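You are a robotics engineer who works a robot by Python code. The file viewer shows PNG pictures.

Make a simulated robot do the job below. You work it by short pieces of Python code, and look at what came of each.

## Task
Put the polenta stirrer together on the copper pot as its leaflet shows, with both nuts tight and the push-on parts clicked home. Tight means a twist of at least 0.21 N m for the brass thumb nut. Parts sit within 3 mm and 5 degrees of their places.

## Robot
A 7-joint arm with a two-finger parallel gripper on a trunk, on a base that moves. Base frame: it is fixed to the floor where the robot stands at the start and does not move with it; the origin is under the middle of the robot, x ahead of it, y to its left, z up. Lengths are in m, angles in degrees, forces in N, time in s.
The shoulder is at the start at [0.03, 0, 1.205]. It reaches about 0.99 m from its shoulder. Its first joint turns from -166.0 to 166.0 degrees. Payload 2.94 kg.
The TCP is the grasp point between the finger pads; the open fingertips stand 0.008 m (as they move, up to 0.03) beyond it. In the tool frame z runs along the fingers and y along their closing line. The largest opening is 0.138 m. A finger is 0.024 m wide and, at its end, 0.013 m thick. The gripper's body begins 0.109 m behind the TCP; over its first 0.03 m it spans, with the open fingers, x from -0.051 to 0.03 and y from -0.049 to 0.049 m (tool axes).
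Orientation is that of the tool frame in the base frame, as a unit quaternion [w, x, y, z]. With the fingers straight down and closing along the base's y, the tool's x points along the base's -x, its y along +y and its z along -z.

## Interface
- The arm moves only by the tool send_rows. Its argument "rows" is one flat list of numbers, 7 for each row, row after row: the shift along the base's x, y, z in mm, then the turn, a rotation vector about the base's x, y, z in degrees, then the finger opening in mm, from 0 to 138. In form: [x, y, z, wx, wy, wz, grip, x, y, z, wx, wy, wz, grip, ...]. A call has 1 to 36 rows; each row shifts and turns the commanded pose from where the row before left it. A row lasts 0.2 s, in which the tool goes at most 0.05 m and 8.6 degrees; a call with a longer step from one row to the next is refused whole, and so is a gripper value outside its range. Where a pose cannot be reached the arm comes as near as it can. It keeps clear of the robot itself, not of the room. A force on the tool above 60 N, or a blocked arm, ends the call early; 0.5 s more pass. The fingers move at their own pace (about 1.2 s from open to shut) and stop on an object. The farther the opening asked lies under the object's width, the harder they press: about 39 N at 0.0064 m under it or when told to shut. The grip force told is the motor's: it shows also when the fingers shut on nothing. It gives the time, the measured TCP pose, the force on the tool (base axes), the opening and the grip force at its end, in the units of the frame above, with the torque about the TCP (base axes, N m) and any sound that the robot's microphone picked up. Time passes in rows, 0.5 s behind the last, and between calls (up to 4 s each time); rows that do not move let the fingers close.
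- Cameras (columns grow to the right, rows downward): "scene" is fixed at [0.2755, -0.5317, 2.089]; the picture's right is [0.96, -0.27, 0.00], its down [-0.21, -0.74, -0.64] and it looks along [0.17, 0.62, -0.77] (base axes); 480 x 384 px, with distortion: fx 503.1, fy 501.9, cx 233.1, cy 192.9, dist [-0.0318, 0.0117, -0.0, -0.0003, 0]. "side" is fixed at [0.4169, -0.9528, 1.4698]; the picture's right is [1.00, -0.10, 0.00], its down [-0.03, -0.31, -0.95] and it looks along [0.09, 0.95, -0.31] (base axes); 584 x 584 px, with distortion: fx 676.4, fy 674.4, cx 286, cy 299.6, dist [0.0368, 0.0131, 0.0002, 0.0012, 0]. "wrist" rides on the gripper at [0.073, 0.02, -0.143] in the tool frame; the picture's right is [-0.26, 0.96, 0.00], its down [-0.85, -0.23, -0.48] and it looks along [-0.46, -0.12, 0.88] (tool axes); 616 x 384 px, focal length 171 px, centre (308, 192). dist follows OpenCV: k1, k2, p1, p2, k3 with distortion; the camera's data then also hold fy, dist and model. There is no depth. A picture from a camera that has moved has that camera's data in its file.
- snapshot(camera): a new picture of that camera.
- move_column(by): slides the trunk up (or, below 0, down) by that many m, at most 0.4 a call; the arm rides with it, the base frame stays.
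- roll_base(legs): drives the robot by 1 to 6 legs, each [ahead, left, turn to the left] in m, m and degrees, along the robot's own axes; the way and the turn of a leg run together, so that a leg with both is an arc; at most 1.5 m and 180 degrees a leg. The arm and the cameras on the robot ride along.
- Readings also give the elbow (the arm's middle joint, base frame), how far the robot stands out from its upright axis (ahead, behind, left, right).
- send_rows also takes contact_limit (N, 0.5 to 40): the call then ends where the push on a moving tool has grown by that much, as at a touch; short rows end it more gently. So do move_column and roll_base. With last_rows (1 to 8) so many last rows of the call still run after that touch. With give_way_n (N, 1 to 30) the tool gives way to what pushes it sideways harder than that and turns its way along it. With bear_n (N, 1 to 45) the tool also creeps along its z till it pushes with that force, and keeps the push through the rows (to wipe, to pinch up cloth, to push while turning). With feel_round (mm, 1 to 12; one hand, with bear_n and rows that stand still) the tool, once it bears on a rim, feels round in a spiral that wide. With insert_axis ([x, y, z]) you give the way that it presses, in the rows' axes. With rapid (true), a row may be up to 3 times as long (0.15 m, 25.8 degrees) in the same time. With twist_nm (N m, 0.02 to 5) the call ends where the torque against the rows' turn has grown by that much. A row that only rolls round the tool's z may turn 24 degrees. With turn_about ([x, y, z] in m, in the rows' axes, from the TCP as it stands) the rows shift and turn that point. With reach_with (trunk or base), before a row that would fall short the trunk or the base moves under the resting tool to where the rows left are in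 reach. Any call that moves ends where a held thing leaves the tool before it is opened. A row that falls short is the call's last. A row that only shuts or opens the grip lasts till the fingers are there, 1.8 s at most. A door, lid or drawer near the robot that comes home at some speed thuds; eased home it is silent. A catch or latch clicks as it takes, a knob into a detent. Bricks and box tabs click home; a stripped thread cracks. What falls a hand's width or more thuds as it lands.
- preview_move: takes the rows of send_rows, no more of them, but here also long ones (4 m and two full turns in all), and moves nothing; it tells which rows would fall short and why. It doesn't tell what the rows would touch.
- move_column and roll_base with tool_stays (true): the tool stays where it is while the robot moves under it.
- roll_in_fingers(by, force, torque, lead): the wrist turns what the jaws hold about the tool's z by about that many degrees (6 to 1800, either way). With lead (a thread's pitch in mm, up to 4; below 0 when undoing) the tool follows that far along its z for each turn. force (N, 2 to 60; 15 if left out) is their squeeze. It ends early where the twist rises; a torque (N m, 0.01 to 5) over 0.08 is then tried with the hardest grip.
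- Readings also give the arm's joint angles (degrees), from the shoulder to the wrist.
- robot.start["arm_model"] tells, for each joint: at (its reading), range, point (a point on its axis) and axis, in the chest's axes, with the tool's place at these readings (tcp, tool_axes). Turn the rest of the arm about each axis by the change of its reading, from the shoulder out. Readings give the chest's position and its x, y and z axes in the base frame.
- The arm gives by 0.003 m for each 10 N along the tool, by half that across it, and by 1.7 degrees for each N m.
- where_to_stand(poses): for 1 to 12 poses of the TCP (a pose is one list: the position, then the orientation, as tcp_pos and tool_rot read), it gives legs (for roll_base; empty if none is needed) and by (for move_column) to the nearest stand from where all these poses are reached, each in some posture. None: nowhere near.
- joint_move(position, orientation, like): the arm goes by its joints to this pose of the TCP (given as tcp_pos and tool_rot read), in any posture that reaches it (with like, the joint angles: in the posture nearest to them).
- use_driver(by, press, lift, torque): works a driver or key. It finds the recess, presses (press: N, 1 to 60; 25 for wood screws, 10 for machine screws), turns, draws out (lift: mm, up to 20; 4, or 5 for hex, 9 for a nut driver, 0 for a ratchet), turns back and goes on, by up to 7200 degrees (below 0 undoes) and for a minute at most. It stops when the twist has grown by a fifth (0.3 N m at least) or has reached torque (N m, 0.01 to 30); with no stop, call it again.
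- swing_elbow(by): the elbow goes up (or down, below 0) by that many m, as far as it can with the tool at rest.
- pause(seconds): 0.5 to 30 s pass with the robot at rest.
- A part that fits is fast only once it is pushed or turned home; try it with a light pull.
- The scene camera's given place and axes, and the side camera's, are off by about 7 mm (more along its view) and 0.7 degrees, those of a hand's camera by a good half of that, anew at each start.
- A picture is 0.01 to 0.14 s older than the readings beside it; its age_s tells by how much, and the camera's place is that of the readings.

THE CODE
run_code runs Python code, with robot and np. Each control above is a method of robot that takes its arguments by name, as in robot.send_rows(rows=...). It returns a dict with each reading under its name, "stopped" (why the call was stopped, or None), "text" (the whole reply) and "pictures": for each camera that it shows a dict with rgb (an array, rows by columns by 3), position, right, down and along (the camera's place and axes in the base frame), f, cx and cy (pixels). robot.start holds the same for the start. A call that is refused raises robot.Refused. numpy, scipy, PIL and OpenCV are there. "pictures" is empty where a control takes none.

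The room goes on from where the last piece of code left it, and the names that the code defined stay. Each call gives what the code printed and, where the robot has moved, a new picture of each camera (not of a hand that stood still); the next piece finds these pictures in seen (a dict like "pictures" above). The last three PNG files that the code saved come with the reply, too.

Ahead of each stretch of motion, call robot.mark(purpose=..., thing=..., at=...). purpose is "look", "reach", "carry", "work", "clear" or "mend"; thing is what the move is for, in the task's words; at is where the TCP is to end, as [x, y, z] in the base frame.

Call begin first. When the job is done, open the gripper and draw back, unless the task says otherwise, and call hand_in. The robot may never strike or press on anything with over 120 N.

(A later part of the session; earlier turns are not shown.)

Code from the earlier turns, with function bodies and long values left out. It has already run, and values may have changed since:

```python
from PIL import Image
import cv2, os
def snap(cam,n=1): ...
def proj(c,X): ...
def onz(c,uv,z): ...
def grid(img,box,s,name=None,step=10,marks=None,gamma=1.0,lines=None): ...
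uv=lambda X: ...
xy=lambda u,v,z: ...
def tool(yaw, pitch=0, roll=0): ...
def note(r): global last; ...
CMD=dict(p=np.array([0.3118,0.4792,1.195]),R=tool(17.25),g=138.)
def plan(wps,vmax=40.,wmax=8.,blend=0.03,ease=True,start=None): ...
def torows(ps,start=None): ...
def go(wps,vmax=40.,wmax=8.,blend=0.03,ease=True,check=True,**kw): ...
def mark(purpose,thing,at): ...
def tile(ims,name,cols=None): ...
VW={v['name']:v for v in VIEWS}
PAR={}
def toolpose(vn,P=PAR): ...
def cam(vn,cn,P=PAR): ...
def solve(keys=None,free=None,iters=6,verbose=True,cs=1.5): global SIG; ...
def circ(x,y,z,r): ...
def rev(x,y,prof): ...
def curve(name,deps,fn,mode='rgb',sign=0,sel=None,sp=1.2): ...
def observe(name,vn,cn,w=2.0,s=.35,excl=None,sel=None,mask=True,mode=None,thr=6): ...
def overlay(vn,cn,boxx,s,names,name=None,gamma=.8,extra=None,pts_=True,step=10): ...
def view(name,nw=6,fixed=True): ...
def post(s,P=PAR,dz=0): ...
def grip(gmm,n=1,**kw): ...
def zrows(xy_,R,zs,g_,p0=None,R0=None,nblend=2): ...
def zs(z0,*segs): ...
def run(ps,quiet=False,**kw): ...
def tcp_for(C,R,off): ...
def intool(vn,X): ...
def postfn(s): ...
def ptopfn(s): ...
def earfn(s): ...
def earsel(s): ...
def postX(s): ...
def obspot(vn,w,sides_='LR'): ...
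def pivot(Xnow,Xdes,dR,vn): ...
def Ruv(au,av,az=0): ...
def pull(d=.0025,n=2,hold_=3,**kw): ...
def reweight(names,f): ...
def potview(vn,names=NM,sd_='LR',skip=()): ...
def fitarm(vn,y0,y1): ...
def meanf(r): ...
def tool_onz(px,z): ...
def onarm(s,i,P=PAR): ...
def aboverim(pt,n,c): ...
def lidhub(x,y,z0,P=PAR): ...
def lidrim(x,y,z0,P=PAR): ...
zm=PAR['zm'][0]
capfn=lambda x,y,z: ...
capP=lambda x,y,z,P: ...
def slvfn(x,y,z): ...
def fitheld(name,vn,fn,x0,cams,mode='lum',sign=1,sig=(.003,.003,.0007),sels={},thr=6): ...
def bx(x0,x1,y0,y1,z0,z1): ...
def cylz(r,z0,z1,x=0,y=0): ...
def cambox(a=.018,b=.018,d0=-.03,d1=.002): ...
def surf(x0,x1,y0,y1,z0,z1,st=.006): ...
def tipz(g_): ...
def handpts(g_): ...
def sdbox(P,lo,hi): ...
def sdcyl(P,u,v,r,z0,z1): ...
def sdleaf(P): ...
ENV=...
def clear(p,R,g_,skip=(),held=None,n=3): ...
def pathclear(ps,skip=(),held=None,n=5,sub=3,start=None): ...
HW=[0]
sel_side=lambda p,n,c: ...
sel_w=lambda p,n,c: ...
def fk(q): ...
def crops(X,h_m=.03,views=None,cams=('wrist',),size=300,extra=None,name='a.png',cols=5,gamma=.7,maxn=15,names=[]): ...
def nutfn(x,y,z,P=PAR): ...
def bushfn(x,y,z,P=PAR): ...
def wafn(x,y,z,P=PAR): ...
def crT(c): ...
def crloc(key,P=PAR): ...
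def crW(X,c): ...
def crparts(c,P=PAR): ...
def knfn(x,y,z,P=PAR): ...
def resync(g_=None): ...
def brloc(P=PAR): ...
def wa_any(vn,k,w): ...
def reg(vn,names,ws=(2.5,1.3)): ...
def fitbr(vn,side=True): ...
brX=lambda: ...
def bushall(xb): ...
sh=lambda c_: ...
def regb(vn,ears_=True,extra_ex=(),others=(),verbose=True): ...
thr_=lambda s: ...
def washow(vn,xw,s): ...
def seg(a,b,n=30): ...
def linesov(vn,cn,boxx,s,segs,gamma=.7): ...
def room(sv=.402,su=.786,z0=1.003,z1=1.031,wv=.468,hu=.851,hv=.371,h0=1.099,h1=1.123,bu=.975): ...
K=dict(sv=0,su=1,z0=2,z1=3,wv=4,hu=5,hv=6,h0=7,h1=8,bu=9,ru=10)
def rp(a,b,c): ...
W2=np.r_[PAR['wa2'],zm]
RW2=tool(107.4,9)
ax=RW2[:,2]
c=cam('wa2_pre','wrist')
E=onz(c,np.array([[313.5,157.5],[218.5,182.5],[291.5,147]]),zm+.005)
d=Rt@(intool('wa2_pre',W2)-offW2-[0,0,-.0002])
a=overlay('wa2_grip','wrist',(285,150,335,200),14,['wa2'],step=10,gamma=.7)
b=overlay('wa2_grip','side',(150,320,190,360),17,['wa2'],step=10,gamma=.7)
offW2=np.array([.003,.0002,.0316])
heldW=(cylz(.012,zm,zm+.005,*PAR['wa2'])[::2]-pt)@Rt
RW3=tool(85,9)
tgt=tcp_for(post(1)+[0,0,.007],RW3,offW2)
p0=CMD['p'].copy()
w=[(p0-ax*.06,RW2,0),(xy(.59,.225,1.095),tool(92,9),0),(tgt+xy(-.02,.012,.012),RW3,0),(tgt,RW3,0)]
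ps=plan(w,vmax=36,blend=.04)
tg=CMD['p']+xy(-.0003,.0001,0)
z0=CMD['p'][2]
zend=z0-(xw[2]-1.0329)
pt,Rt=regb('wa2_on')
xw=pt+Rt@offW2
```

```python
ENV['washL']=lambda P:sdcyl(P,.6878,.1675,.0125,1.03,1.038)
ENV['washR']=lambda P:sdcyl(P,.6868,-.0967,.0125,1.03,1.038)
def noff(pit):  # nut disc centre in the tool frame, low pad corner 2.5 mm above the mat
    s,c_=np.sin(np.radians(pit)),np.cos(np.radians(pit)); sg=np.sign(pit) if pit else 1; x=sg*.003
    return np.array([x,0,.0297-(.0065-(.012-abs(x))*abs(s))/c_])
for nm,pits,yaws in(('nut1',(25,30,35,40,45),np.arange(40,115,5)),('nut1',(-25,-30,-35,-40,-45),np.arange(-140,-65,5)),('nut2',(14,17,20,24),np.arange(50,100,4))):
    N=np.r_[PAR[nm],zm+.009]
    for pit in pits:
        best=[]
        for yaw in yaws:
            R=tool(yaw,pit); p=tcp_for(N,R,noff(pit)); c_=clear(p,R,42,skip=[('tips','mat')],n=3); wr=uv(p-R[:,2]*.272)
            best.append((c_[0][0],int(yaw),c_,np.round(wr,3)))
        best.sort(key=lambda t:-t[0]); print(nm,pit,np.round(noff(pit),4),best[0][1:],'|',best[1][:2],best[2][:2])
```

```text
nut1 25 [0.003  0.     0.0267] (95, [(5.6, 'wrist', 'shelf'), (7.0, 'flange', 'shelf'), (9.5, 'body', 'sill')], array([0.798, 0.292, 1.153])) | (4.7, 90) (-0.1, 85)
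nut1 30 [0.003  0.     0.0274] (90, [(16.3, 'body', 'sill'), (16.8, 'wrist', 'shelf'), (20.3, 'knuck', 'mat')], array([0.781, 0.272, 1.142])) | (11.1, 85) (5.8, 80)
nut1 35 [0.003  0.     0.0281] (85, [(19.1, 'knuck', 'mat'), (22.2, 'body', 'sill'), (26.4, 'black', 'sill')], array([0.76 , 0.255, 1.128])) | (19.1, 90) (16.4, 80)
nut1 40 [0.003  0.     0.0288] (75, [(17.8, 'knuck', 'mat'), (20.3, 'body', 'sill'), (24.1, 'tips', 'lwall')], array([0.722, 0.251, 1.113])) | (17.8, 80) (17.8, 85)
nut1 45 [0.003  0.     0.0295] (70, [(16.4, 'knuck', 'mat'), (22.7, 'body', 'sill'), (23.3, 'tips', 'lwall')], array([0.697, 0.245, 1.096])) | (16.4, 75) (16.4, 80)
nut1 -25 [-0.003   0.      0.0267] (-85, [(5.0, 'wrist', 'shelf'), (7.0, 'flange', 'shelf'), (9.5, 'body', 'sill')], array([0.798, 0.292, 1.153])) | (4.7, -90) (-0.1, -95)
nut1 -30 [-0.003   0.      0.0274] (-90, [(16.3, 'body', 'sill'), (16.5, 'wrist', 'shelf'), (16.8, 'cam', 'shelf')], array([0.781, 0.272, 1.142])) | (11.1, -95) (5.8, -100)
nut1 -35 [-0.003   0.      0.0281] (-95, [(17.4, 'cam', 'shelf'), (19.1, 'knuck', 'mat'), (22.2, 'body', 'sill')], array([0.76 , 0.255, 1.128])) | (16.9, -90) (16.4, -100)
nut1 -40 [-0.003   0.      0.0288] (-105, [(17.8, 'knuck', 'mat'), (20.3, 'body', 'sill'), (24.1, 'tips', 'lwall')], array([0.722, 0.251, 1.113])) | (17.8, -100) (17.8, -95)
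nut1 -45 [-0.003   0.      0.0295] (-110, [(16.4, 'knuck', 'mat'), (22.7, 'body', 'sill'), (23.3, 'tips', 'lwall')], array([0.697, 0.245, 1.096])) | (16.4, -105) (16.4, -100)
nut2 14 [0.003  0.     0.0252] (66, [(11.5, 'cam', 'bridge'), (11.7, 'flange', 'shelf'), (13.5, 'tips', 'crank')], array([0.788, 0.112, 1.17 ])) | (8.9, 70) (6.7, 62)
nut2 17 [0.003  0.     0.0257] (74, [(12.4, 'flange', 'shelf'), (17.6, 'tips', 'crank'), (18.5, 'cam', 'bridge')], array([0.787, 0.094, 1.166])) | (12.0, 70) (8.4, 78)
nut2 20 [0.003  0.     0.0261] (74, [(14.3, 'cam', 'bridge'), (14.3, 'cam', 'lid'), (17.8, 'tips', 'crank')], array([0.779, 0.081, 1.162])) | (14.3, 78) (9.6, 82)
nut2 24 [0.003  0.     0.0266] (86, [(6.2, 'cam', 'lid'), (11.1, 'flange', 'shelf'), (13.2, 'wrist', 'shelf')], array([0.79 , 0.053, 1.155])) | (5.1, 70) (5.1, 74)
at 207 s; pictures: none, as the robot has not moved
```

```python
p0=CMD['p'].copy()
N1=np.r_[PAR['nut1'],zm+.009]; RN1=tool(85,35); offN=noff(35); pg=tcp_for(N1,RN1,offN); ax=RN1[:,2]
mark('clear','second washer',p0+[0,0,.034])
r=grip(40)
r=go([(p0+[0,0,.034],RW3,40)],vmax=20)
mark('reach','first brass thumb nut',pg)
r=note(robot.roll_base(legs=[[.04,.06,0]])); print(r['text'])
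Rc=CMD['R'].copy(); resync(40); print(uv(CMD['p']),uv(np.array(r['chest position'])))
w=[(pg-ax*.15+[0,0,.025],tool(85,30),42),(pg-ax*.10,RN1,42),(pg-ax*.022,RN1,42)]
HW[0]=0; ps=plan(w,vmax=30,blend=.03); print(len(ps),pathclear(ps,n=6)); print(robot.preview_move(rows=torows(ps))['text'])
```

```text
stopped: None | clock: 208.0 | force: [0.7, 0.3, -0.7] | ft_torque: [0.01, -0.01, 0.0] | grip_width: 0.0398 | gripper_force: 0.0 | joint angles: [-5.7, 38.2, 6.4, 80.3, 4.0, 57.1, -59.2]
   >> mean force: [0.29, 0.21, 0.0] / joints allow a turn about the tool's z of: [260.0, -150.0] / stops so far: 1
   tcp [0.6062 0.3642 1.0649] uvz [0.6874 0.1662 1.0649] meas-cmd mm [0.2 0.6 0. ] deg [-0.29  0.08 -0.13]
stopped: None | clock: 209.1 | force: [1.1, -0.3, -0.7] | ft_torque: [-0.03, -0.04, -0.05] | grip_width: 0.0398 | gripper_force: 0.0 | joint angles: [-5.6, 36.1, 6.6, 77.7, 3.9, 61.6, -58.7]
   >> joints allow a turn about the tool's z of: [260.0, -150.0] / stops so far: 1
   tcp [0.6077 0.3635 1.0991] uvz [0.6886 0.1652 1.0991] meas-cmd mm [ 1.7 -0.   0.2] deg [-0.22  0.02 -0.07]
clock: 210.6
tcp_pos: [0.6278, 0.431, 1.0979]
tool_rot: [0.058, -0.672, 0.736, 0.054]
force: [-0.9, -0.5, -0.5]
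ft_torque: [-0.04, 0.02, 0.0]
grip_width: 0.0398
gripper_force: 0.1
joint angles: [-5.4, 36.0, 6.7, 78.1, 4.2, 61.2, -58.9]
elbow: [0.3321, 0.2235, 1.4774]
trunk travel left (down, up): [-0.426, 0.028]
robot x, y, heading: [0.085, 0.1222, 17.2]
stands out: [0.659, 0.283, 0.283, 0.283]
chest position: [0.0854, 0.1198, 1.2059]
chest axes: [[0.9553, 0.2957, -0.0001], [-0.2957, 0.9553, -0.0002], [0.0001, 0.0002, 1.0]]
stops so far: 1
[0.729  0.226  1.0984] [0.1173 0.0888 1.2059]
11 [(20.3, 10, 'tips', 'mat'), (24.0, 7, 'body', 'shelf'), (24.1, 7, 'cam', 'bridge'), (28.2, 7, 'knuck', 'sill'), (29.3, 4, 'knuck', 'shelf'), (31.7, 6, 'tips', 'sill')]
every row is in reach
at 211 s; pictures: scene, wrist, side
```

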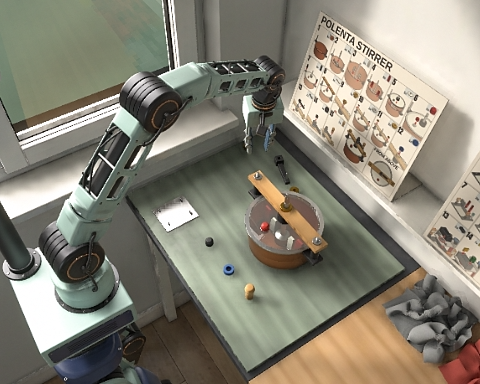

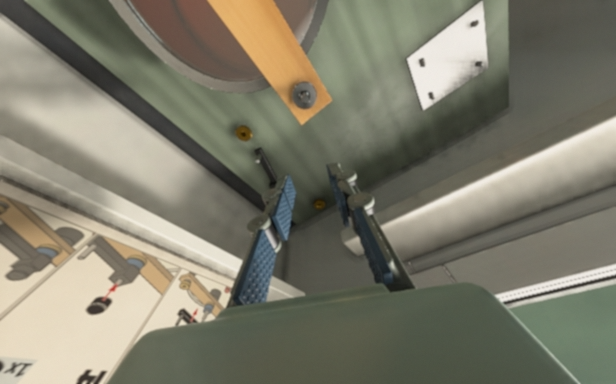

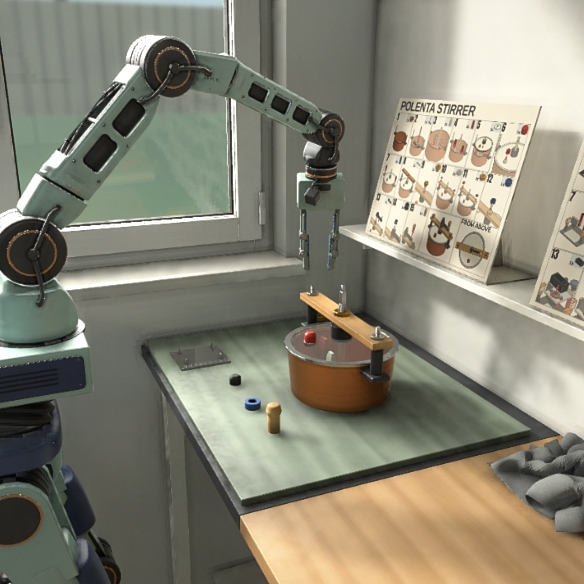

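```python
v=view('rolled',4)
r=go(w,vmax=30,blend=.03)
v=view('n1_pre',6)
pt,Rt=reg('n1_pre',['nut1'])
print(intool('n1_pre',N1),offN)
rm=dict(zip(K,PAR['room'])); 
Image.fromarray(overlay('n1_pre','wrist',(0,0,616,384),2,['nut1'],extra=crparts(PAR['cr']),step=50)).save('a.png')
Image.fromarray(overlay('n1_pre','wrist',(280,140,340,200),12,['nut1'],step=10,gamma=.6)).save('b.png')
```

```text
view rolled cam-derived tcp [0.628  0.4337 1.0984] minus cmd mm [0. 0. 0.] deg [0. 0. 0.]
stopped: None | clock: 213.2 | force: [1.0, 0.1, -0.1] | ft_torque: [0.05, 0.0, 0.02] | grip_width: 0.0414 | gripper_force: 0.0 | joint angles: [-2.8, 64.3, 21.3, 67.3, 19.4, 32.1, -73.6]
   >> joints allow a turn about the tool's z of: [270.0, -140.0] / stops so far: 1
   tcp [0.6619 0.6135 0.9245] uvz [0.8151 0.3875 0.9245] meas-cmd mm [ 0.6 -0.4  0.9] deg [-0.15 -0.02 -0.08]
view n1_pre cam-derived tcp [0.6619 0.6135 0.9245] minus cmd mm [ 0.6 -0.4  0.9] deg [-0.15 -0.02 -0.08]
reg n1_pre [-0.6  0.1 -0.  -0.  -0.3 -0.7] tcp [0.815  0.3872 0.9238] -cmd [ 0.5 -0.8  0.2] yaw 84.94
[0.0024 0.0006 0.0507] [0.003  0.     0.0281]
at 213 s; pictures: scene, wrist, side, a.png, b.png
```

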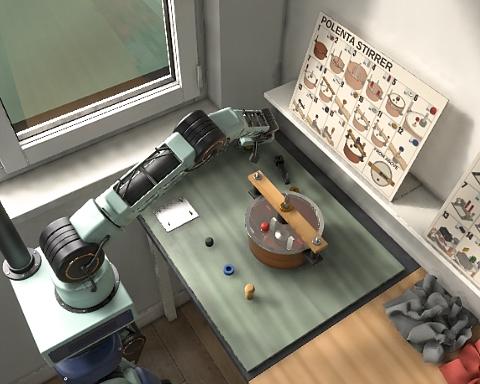

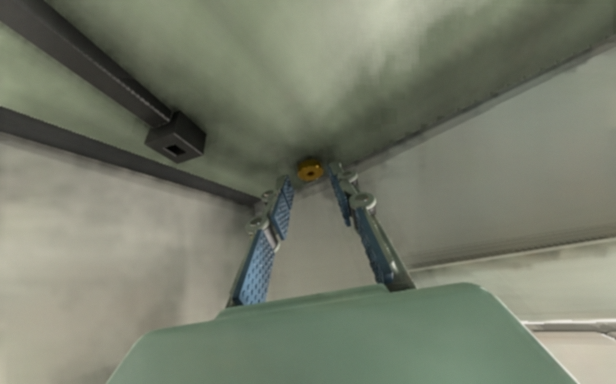

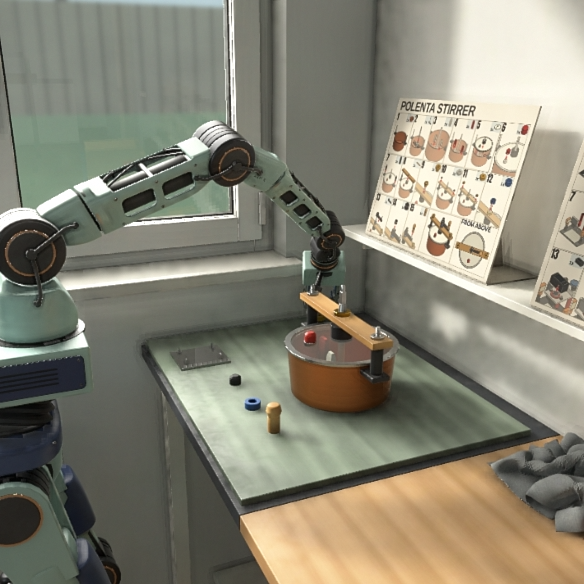

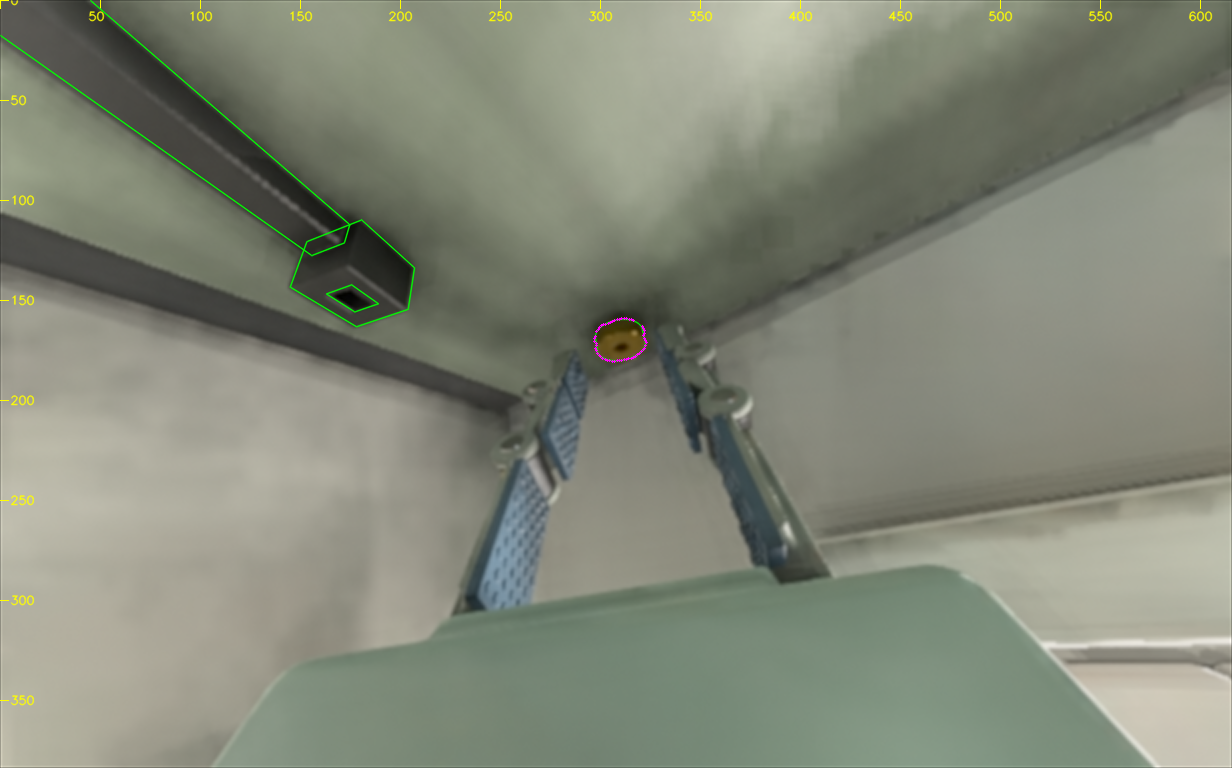

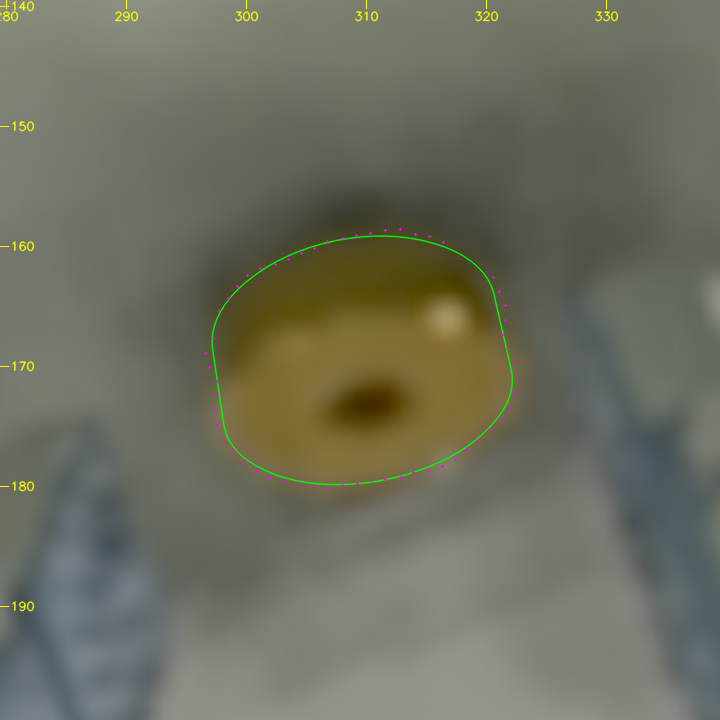

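```python
offN=np.array([.0055,0,.0263]); d=Rt@(intool('n1_pre',N1)-offN); p0=CMD['p'].copy()
r=run([(p0+d*t,RN1,42.) for t in(.2,.4,.6,.78,.9,1.)],contact_limit=4)
r=grip(0)
v=view('n1_grip',6)
for i,X in enumerate(('crh','cra')): curve(X,['cr','crd'],lambda P,i=i:crparts(P['cr'],P)[i],'lum',1,sp=1.5)
def obscr(vn,w_):
    c_=crparts(PAR['cr']); observe('crh',vn,'wrist',w_,excl=[c_[1]]); observe('cra',vn,'wrist',w_,excl=[c_[0],c_[2]])
for w_ in(2.5,1.3):
    obscr('n1_grip',w_); obscr('n1_pre',w_); solve(iters=4,free=['v_n1_grip','v_n1_pre'],verbose=False)
pt,Rt=toolpose('n1_grip'); print(PAR['v_n1_grip'],intool('n1_grip',N1))
curve('nh_c',['nh'],lambda P:nutfn(*P['nh']),'chroma',0,sp=1.)
Image.fromarray(overlay('n1_grip','wrist',(280,150,340,210),12,['nut1'],extra=[circ(*PAR['nut1'],zm+.0143,.004)],step=10,gamma=.6)).save('b.png')
```

```text
stopped: None | clock: 214.7 | force: [0.4, 0.4, 0.1] | ft_torque: [0.02, -0.04, 0.01] | grip_width: 0.0414 | gripper_force: 0.0 | joint angles: [-4.9, 67.6, 20.7, 63.3, 19.0, 32.1, -72.6]
   >> joints allow a turn about the tool's z of: [270.0, -140.0] / stops so far: 1
   tcp [0.6632 0.6306 0.9065] uvz [0.8215 0.4034 0.9065] meas-cmd mm [1.  0.2 1.1] deg [-0.07 -0.05 -0.19]
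stopped: None | clock: 215.8 | force: [0.4, -0.2, 0.4] | ft_torque: [0.05, -0.01, 0.01] | grip_width: 0.0277 | gripper_force: 38.8 | joint angles: [-4.9, 67.6, 20.7, 63.4, 19.0, 32.1, -72.6]
   >> mean force: [0.01, 0.3, 0.31] / joints allow a turn about the tool's z of: [270.0, -140.0] / stops so far: 1
   tcp [0.6631 0.6305 0.9067] uvz [0.8213 0.4034 0.9067] meas-cmd mm [0.9 0.1 1.3] deg [-0.06 -0.07 -0.2 ]
view n1_grip cam-derived tcp [0.6631 0.6305 0.9067] minus cmd mm [0.9 0.1 1.3] deg [-0.06 -0.07 -0.2 ]
[ 0.0006  0.0007 -0.001   0.0004  0.0001 -0.0018] [0.0061 0.0008 0.0252]
at 216 s; pictures: scene, wrist, side, b.png
```

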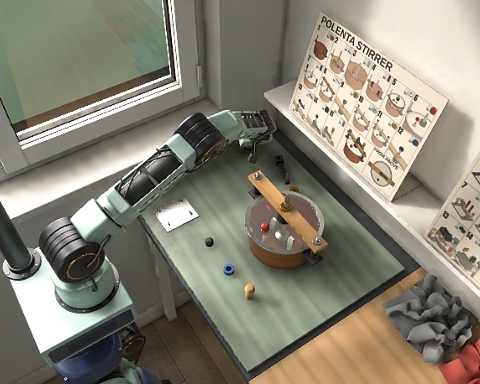

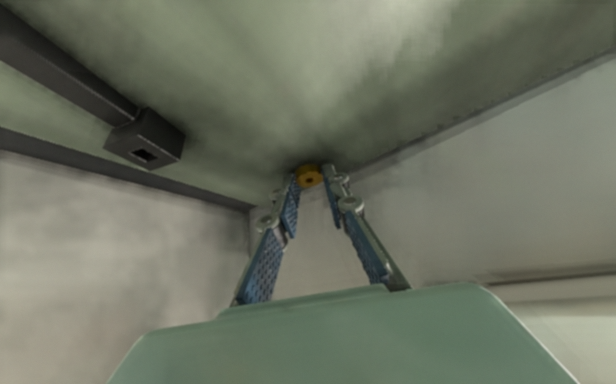

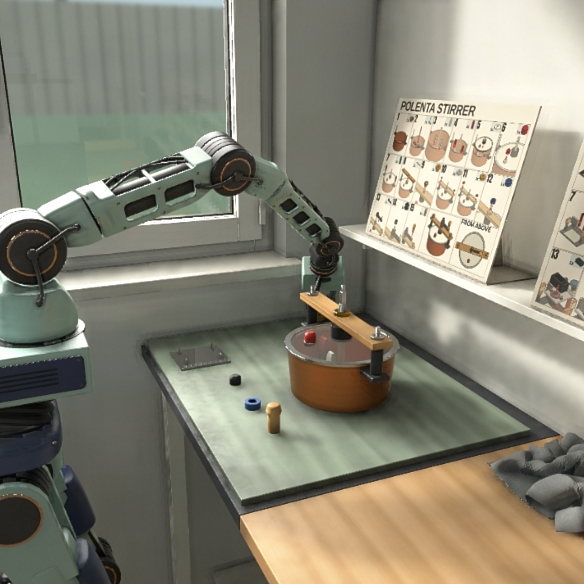

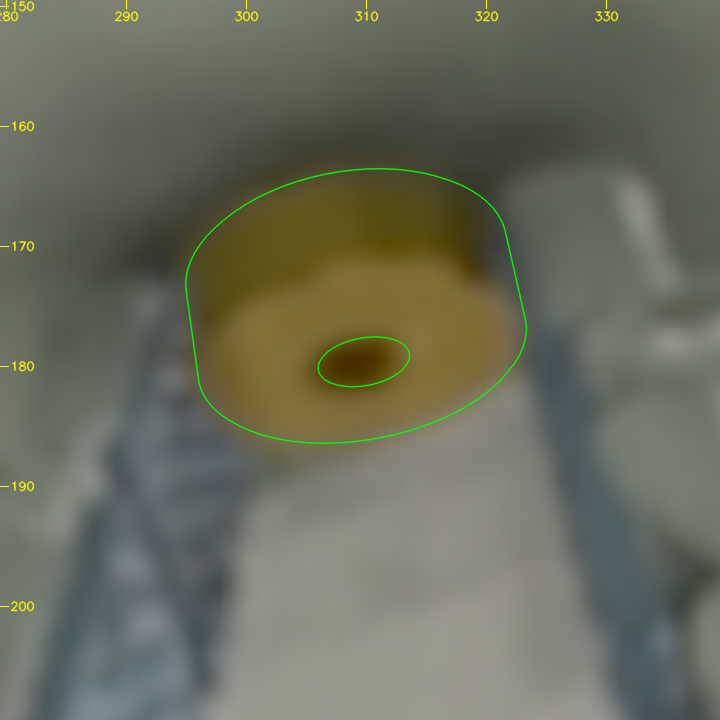

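```python
offN=np.array([.006,.0001,.0255]); heldN=(rev(*PAR['nut1'],[(.008,zm+.0002),(.0144,zm+.004),(.0144,zm+.0143)])[::3]-pt)@Rt
RN2=tool(3,35); tgt=tcp_for(post(1)+[0,0,.009+.007],RN2,offN); p0=CMD['p'].copy()
w=[(p0-ax*.11,RN1,0),(xy(.745,.275,1.085),tool(70,35),0),(tgt+xy(.012,.03,.014),tool(15,35),0),(tgt,RN2,0)]
HW[0]=27.7; ps=plan(w,vmax=30,wmax=7,blend=.03); print(len(ps),pathclear(ps,held=heldN,n=7,skip=[('held','mat'),('tips','mat')]))
print(robot.preview_move(rows=torows(ps))['text'])
for yaw in(3,-30,-60,-90,-105):
    R=tool(yaw,35); print(yaw,clear(tcp_for(post(1)+[0,0,.006],R,offN),R,28,n=3,skip=['postL']))
```

```text
19 [(6.5, 18, 'held', 'postL'), (10.4, 18, 'tips', 'postL'), (20.5, 0, 'body', 'sill'), (22.2, 0, 'knuck', 'mat'), (22.3, 18, 'held', 'washL'), (23.8, 18, 'tips', 'washL'), (24.5, 2, 'body', 'shelf')]
every row is in reach
3 [(13.9, 'tips', 'washL'), (18.7, 'tips', 'bridge'), (32.0, 'knuck', 'washL')]
-30 [(13.9, 'tips', 'washL'), (18.7, 'tips', 'bridge'), (32.0, 'knuck', 'washL')]
-60 [(13.9, 'tips', 'washL'), (18.7, 'tips', 'bridge'), (32.0, 'knuck', 'washL')]
-90 [(13.9, 'tips', 'washL'), (18.7, 'tips', 'bridge'), (32.0, 'knuck', 'washL')]
-105 [(13.9, 'tips', 'washL'), (18.7, 'tips', 'bridge'), (32.0, 'knuck', 'washL')]
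at 216 s; pictures: scene, wrist, side
```

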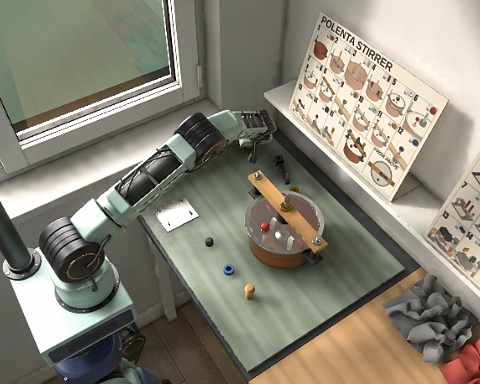

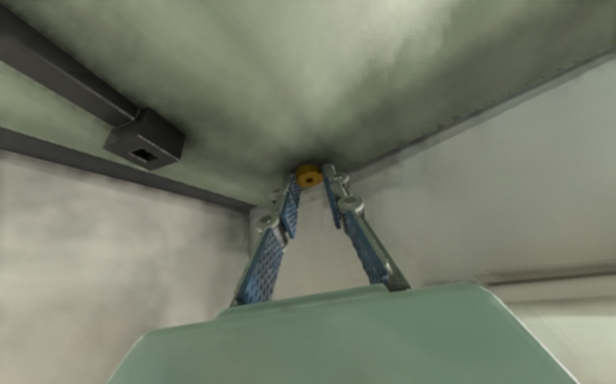

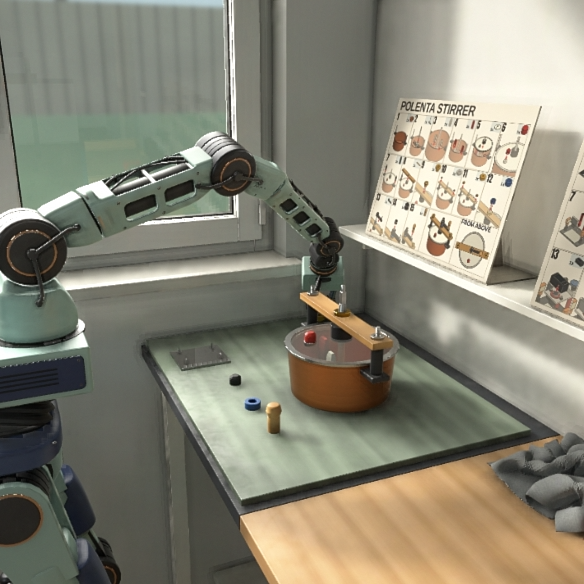

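```python
mark('carry','first brass thumb nut',tgt-[0,0,.009])
r=go(w,vmax=30,wmax=7,blend=.03)
v=view('n1_over',8); VW['n1_over']['side']['mean']=snap('side',8)['mean']
pt,Rt=regb('n1_over',others=['nut2'])
xn=pt+Rt@offN-[0,0,.009]; print(uv(xn),uv(post(1)))
def nutshow(vn,xn,s,name='a.png'):
    ex=[nutfn(*xn),circ(*xn[:2],xn[2]+.0143,.004),cylz(.0075,xn[2],xn[2]+.004,*xn[:2]),thr_(s),cylz(.012,1.033,1.038,*post(s)[:2])]
    q=proj(cam(vn,'side'),post(s))[0].astype(int)
    a=overlay(vn,'wrist',(283,130,337,200),11,['fb'],extra=ex,step=10,gamma=.8,pts_=False); a0=grid(VW[vn]['wrist']['mean'],(283,130,337,200),11,None,10,gamma=.8)
    b=overlay(vn,'side',(q[0]-16,q[1]-22,q[0]+17,q[1]+20),18,[],extra=ex,step=10,gamma=.8)
    tile([a,a0,b],name)
nutshow('n1_over',xn,1)
```

```text
stopped: None | clock: 220.1 | force: [0.1, 0.6, -0.5] | ft_torque: [-0.01, 0.0, 0.03] | grip_width: 0.0277 | gripper_force: 38.7 | joint angles: [-64.1, 24.3, -54.7, 120.3, 8.0, 14.5, 24.3]
   >> joints allow a turn about the tool's z of: [200.0, -250.0] / stops so far: 1
   tcp [0.597  0.3631 1.0935] uvz [0.6783 0.168  1.0935] meas-cmd mm [ 0.5 -1.8  0.3] deg [-0.22  0.19 -0.1 ]
view n1_over cam-derived tcp [0.597  0.3631 1.0935] minus cmd mm [ 0.5 -1.8  0.3] deg [-0.22  0.19 -0.1 ]
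regb n1_over [ 0.7  0.1  0.7 -0.3  1.3 -0.1] tcp [0.6784 0.1694 1.0934] -cmd [ 0.1 -0.4  0.2] rot [-0.18  0.2  -0.06]
[0.6877 0.1671 1.06  ] [0.6878 0.1675 1.0529]
at 220 s; pictures: scene, wrist, side, a.png
```

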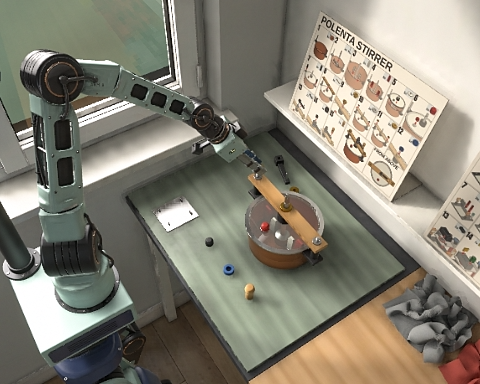

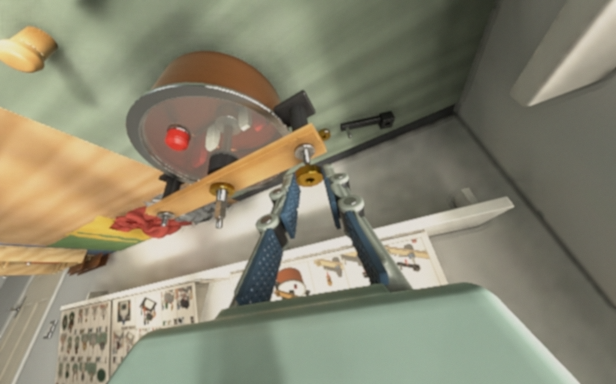

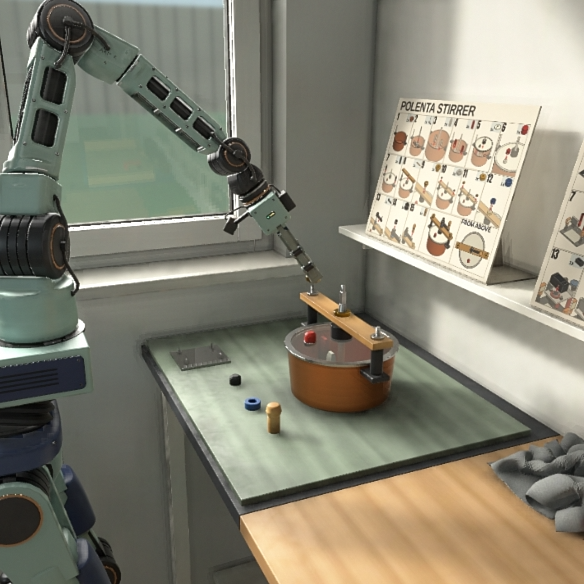

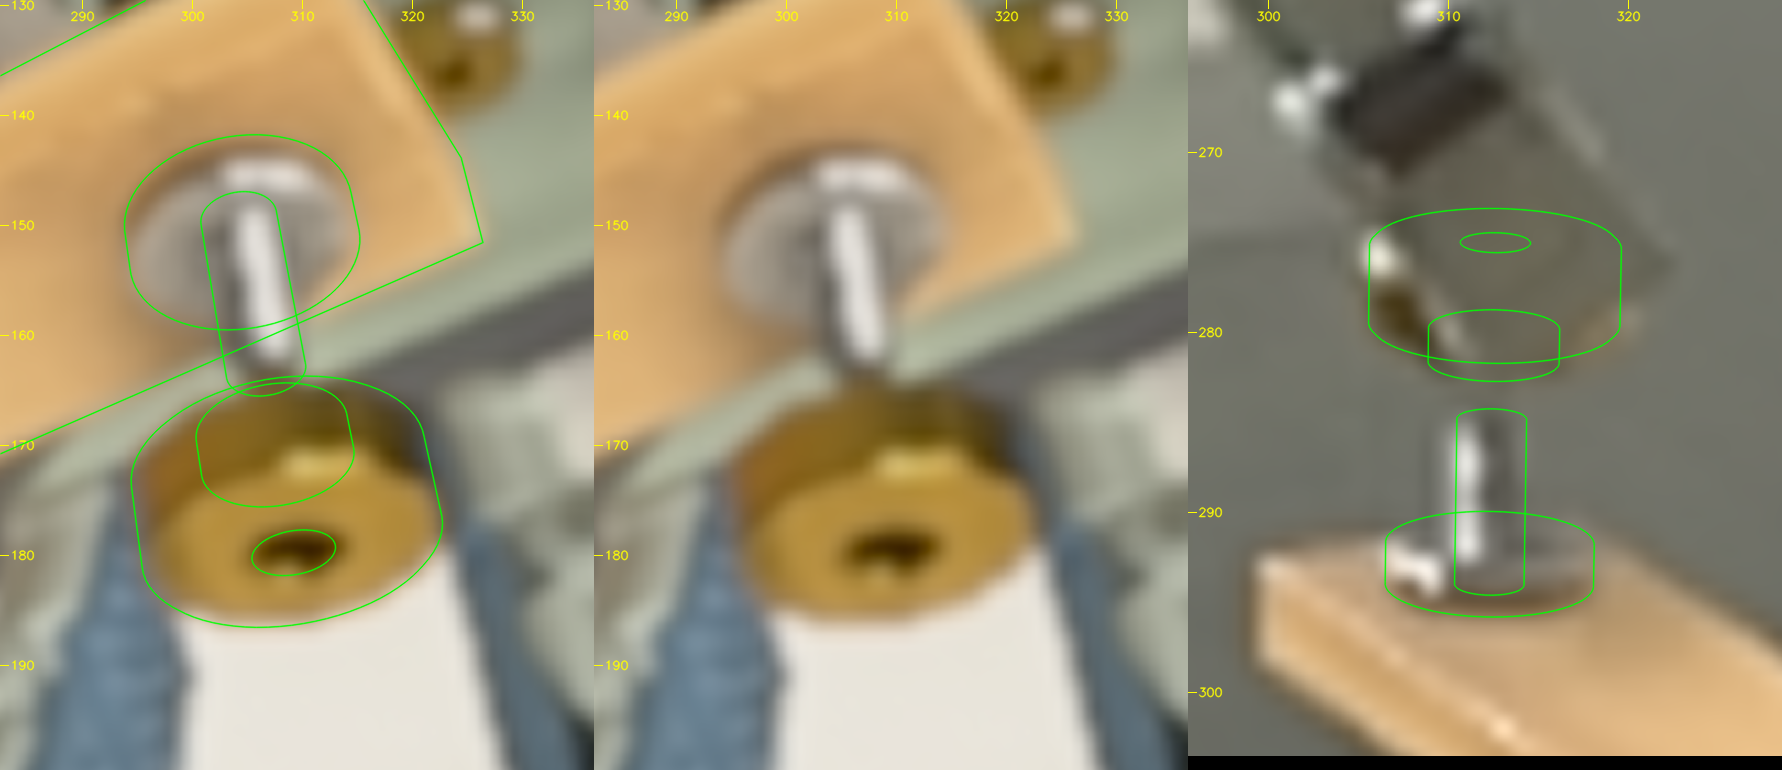

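```python
print(last['elbow'],uv(np.array(last['elbow'])))
tg=CMD['p']+xy(.0001,.0002,0); z0=CMD['p'][2]; ZN0=z0-xn[2]
r=run(zrows(tg,RN2,zs(z0,(z0-.005,.0025),(z0-.021,.001)),0),contact_limit=4); print('nut foot cmd z',CMD['p'][2]-ZN0)
v=view('n1_touch',8); VW['n1_touch']['side']['mean']=snap('side',8)['mean']
pt,Rt=regb('n1_touch',others=['nut2'])
xn=pt+Rt@offN-[0,0,.009]; print(uv(xn),uv(post(1)))
nutshow('n1_touch',xn,1)
```

```text
[0.1668, 0.2937, 1.5261] [0.247  0.2304 1.5261]
stopped: stopped in row 8: the force on the tool changed by as much as was asked; the commanded pose now lies on the row's line, as far along as the tool got | clock: 222.2 | force: [-0.3, 1.5, -1.1] | ft_torque: [0.0, 0.03, 0.01] | grip_width: 0.0277 | gripper_force: 38.4 | joint angles: [-62.6, 24.9, -53.1, 120.6, 8.6, 13.3, 23.9]
   >> joints allow a turn about the tool's z of: [200.0, -260.0] / stops so far: 1 / stopped in row 8: the force on the tool changed by as much as was asked; the commanded pose now lies on the row's line, as far along as the tool got
   tcp [0.5972 0.3642 1.0861] uvz [0.6788 0.1689 1.0861] meas-cmd mm [ 0.6 -1.   0. ] deg [-0.28  0.3   0.07]
nut foot cmd z 1.0528656217482217
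view n1_touch cam-derived tcp [0.5972 0.3642 1.0861] minus cmd mm [ 0.6 -1.   0. ] deg [-0.28  0.3   0.07]
regb n1_touch [ 1.8  1.  -0.8 -0.3  0.6 -0.7] tcp [0.6786 0.1696 1.0852] -cmd [ 0.2 -0.4 -0.8] rot [-0.18  0.36  0.02]
[0.6879 0.1672 1.0518] [0.6878 0.1675 1.0529]
at 222 s; pictures: scene, wrist, side, a.png
```

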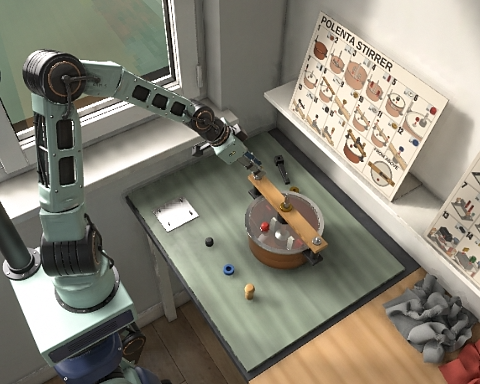

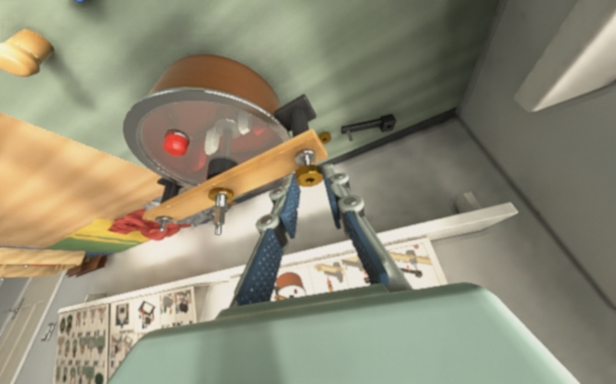

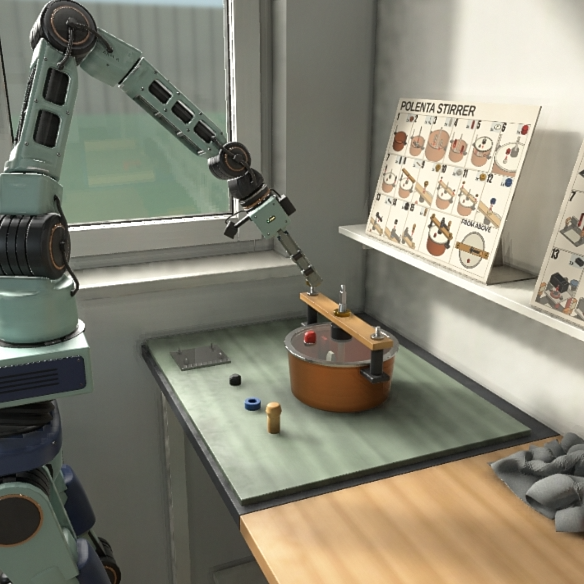

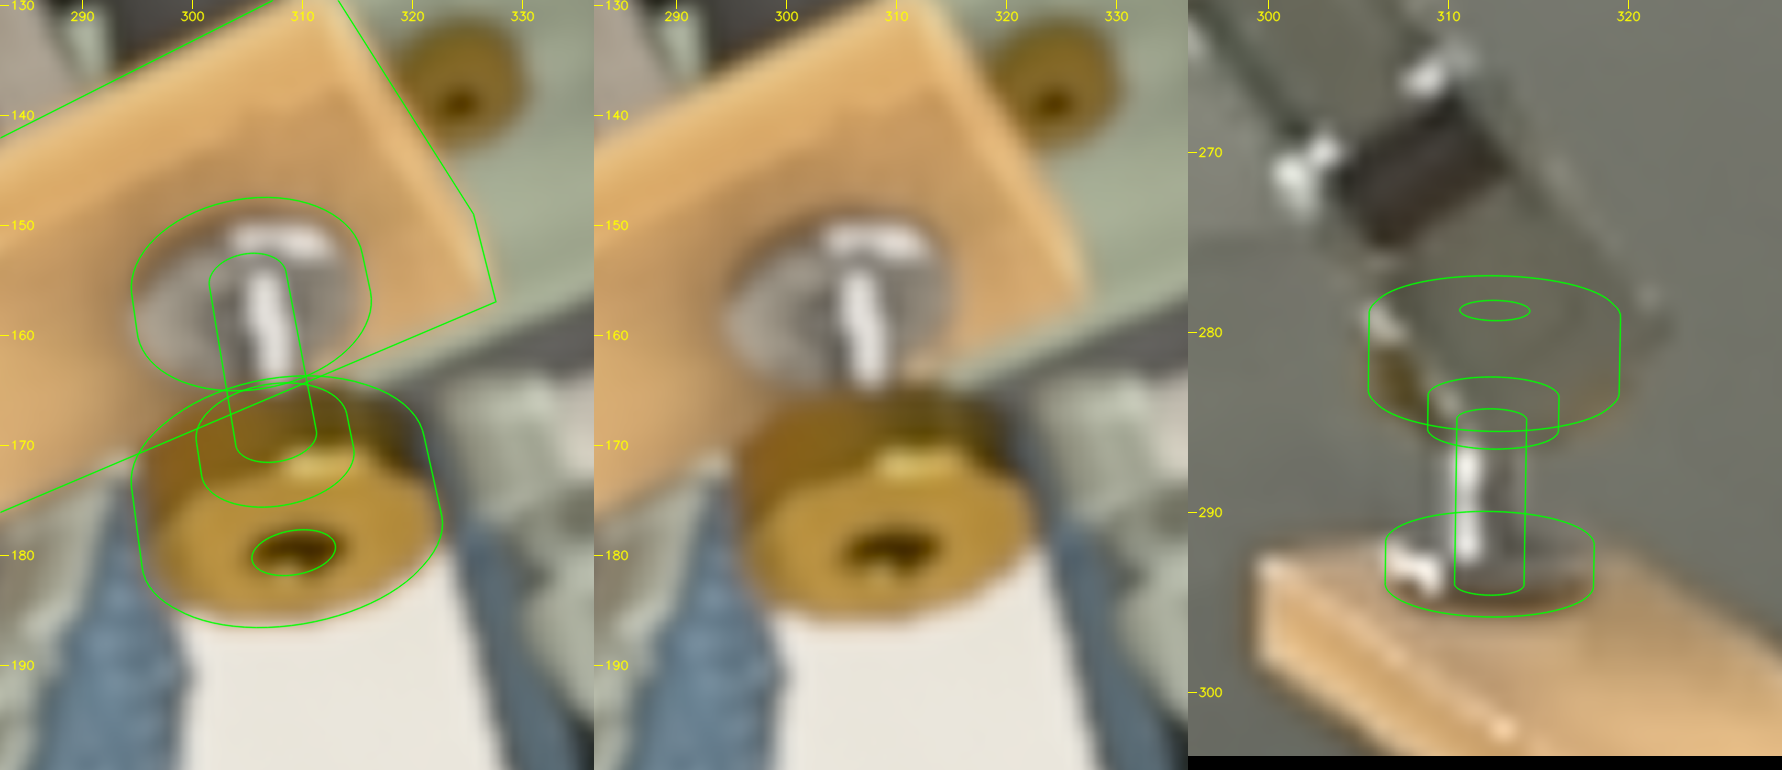

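```python
mark('work','first brass thumb nut',CMD['p']-[0,0,.002])
p0=CMD['p'].copy()
r=run([(p0-[0,0,.001],RN2,0.)]+[(p0-[0,0,.002],RN2,0.)]*4); print(r['text'])
```

```text
stopped: None | clock: 223.2 | force: [-1.7, 2.1, 1.1] | ft_torque: [0.05, 0.09, 0.02] | grip_width: 0.0277 | gripper_force: 38.9 | joint angles: [-62.3, 24.8, -52.8, 120.8, 8.7, 13.0, 23.7]
   >> mean force: [-1.62, 1.6, 0.68] / joints allow a turn about the tool's z of: [200.0, -260.0] / stops so far: 1
   tcp [0.5955 0.3638 1.0861] uvz [0.677  0.1691 1.0861] meas-cmd mm [-1.1 -1.4  2. ] deg [-0.07  0.25  0.04]
clock: 223.2
tcp_pos: [0.5958, 0.3637, 1.0847]
tool_rot: [0.299, -0.027, 0.954, 0.007]
force: [-1.7, 2.1, 1.1]
mean force: [-1.62, 1.6, 0.68]
ft_torque: [0.05, 0.09, 0.02]
grip_width: 0.0277
gripper_force: 38.9
joint angles: [-62.3, 24.8, -52.8, 120.8, 8.7, 13.0, 23.7]
elbow: [0.1738, 0.2943, 1.5237]
joints allow a turn about the tool's z of: [200.0, -260.0]
trunk travel left (down, up): [-0.426, 0.028]
robot x, y, heading: [0.0851, 0.1226, 17.2]
stands out: [0.592, 0.283, 0.283, 0.283]
chest position: [0.0852, 0.1202, 1.2057]
chest axes: [[0.9553, 0.2957, 0.0002], [-0.2957, 0.9553, -0.0003], [-0.0003, 0.0002, 1.0]]
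stops so far: 1
at 223 s; pictures: scene, wrist, side
```

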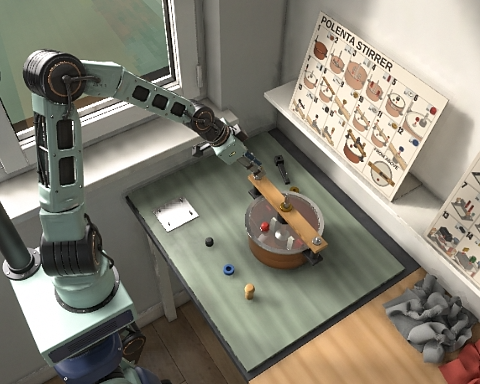

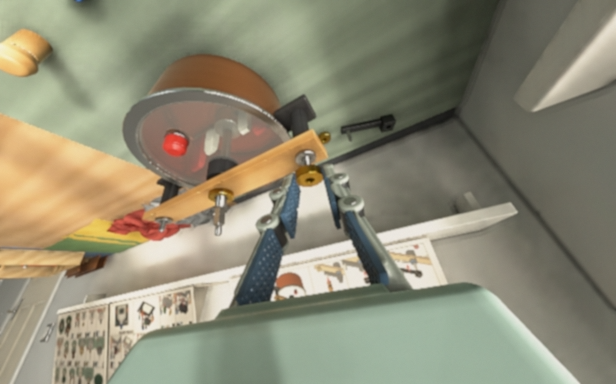

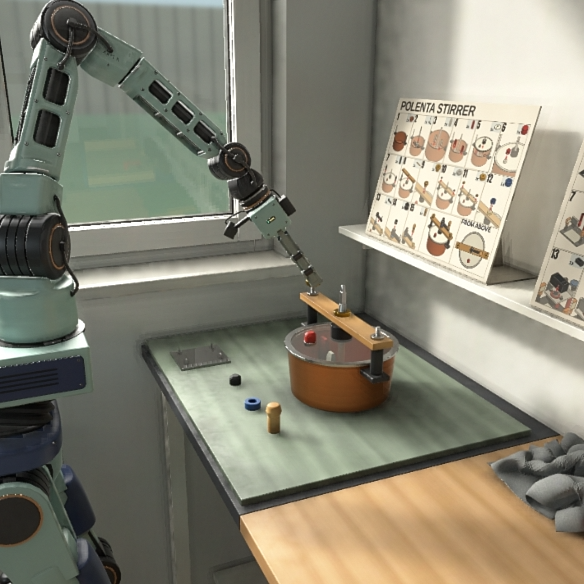

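```python
v=view('n1_press',8); VW['n1_press']['side']['mean']=snap('side',8)['mean']
pt,Rt=regb('n1_press',others=['nut2'])
xn=pt+Rt@offN-[0,0,.009]; print(uv(xn),uv(post(1)))
ims=[]
for vn in('n1_over','n1_touch','n1_press'):
    ims.append(grid(VW[vn]['wrist']['mean'],(285,135,335,192),10,None,10,gamma=.8))
for vn in('n1_over','n1_touch','n1_press'):
    ims.append(grid(VW[vn]['side']['mean'],(297,264,330,301),15,None,10,gamma=.6))
tile(ims,'a.png',3)
def shift(a,b,box,cn):
    x0,y0,x1,y1=box; A=VW[a][cn]['mean'][y0:y1,x0:x1].mean(2).astype(np.float32); B=VW[b][cn]['mean'][y0:y1,x0:x1].mean(2).astype(np.float32)
    M=np.eye(2,3,dtype=np.float32); cv2.findTransformECC(A,B,M,cv2.MOTION_TRANSLATION,(3,100,1e-6),None,1); return M[:,2]
print('bridge end shift px',shift('n1_touch','n1_press',(285,125,330,162),'wrist'),'nut',shift('n1_touch','n1_press',(297,167,321,188),'wrist'),'side finger',shift('n1_touch','n1_press',(290,250,326,284),'side'))
```

```text
view n1_press cam-derived tcp [0.5955 0.3638 1.0861] minus cmd mm [-1.1 -1.4  2. ] deg [-0.07  0.25  0.04]
regb n1_press [ 1.2 -0.   0.7  0.8  0.6 -0.9] tcp [0.6781 0.1696 1.0852] -cmd [-0.3 -0.6  1.1] rot [0.   0.24 0.08]
[0.6874 0.1673 1.0518] [0.6878 0.1675 1.0529]
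bridge end shift px [-0.0298  0.3147] nut [0.0159 0.0145] side finger [0.0003 0.3307]
at 223 s; pictures: a.png
```

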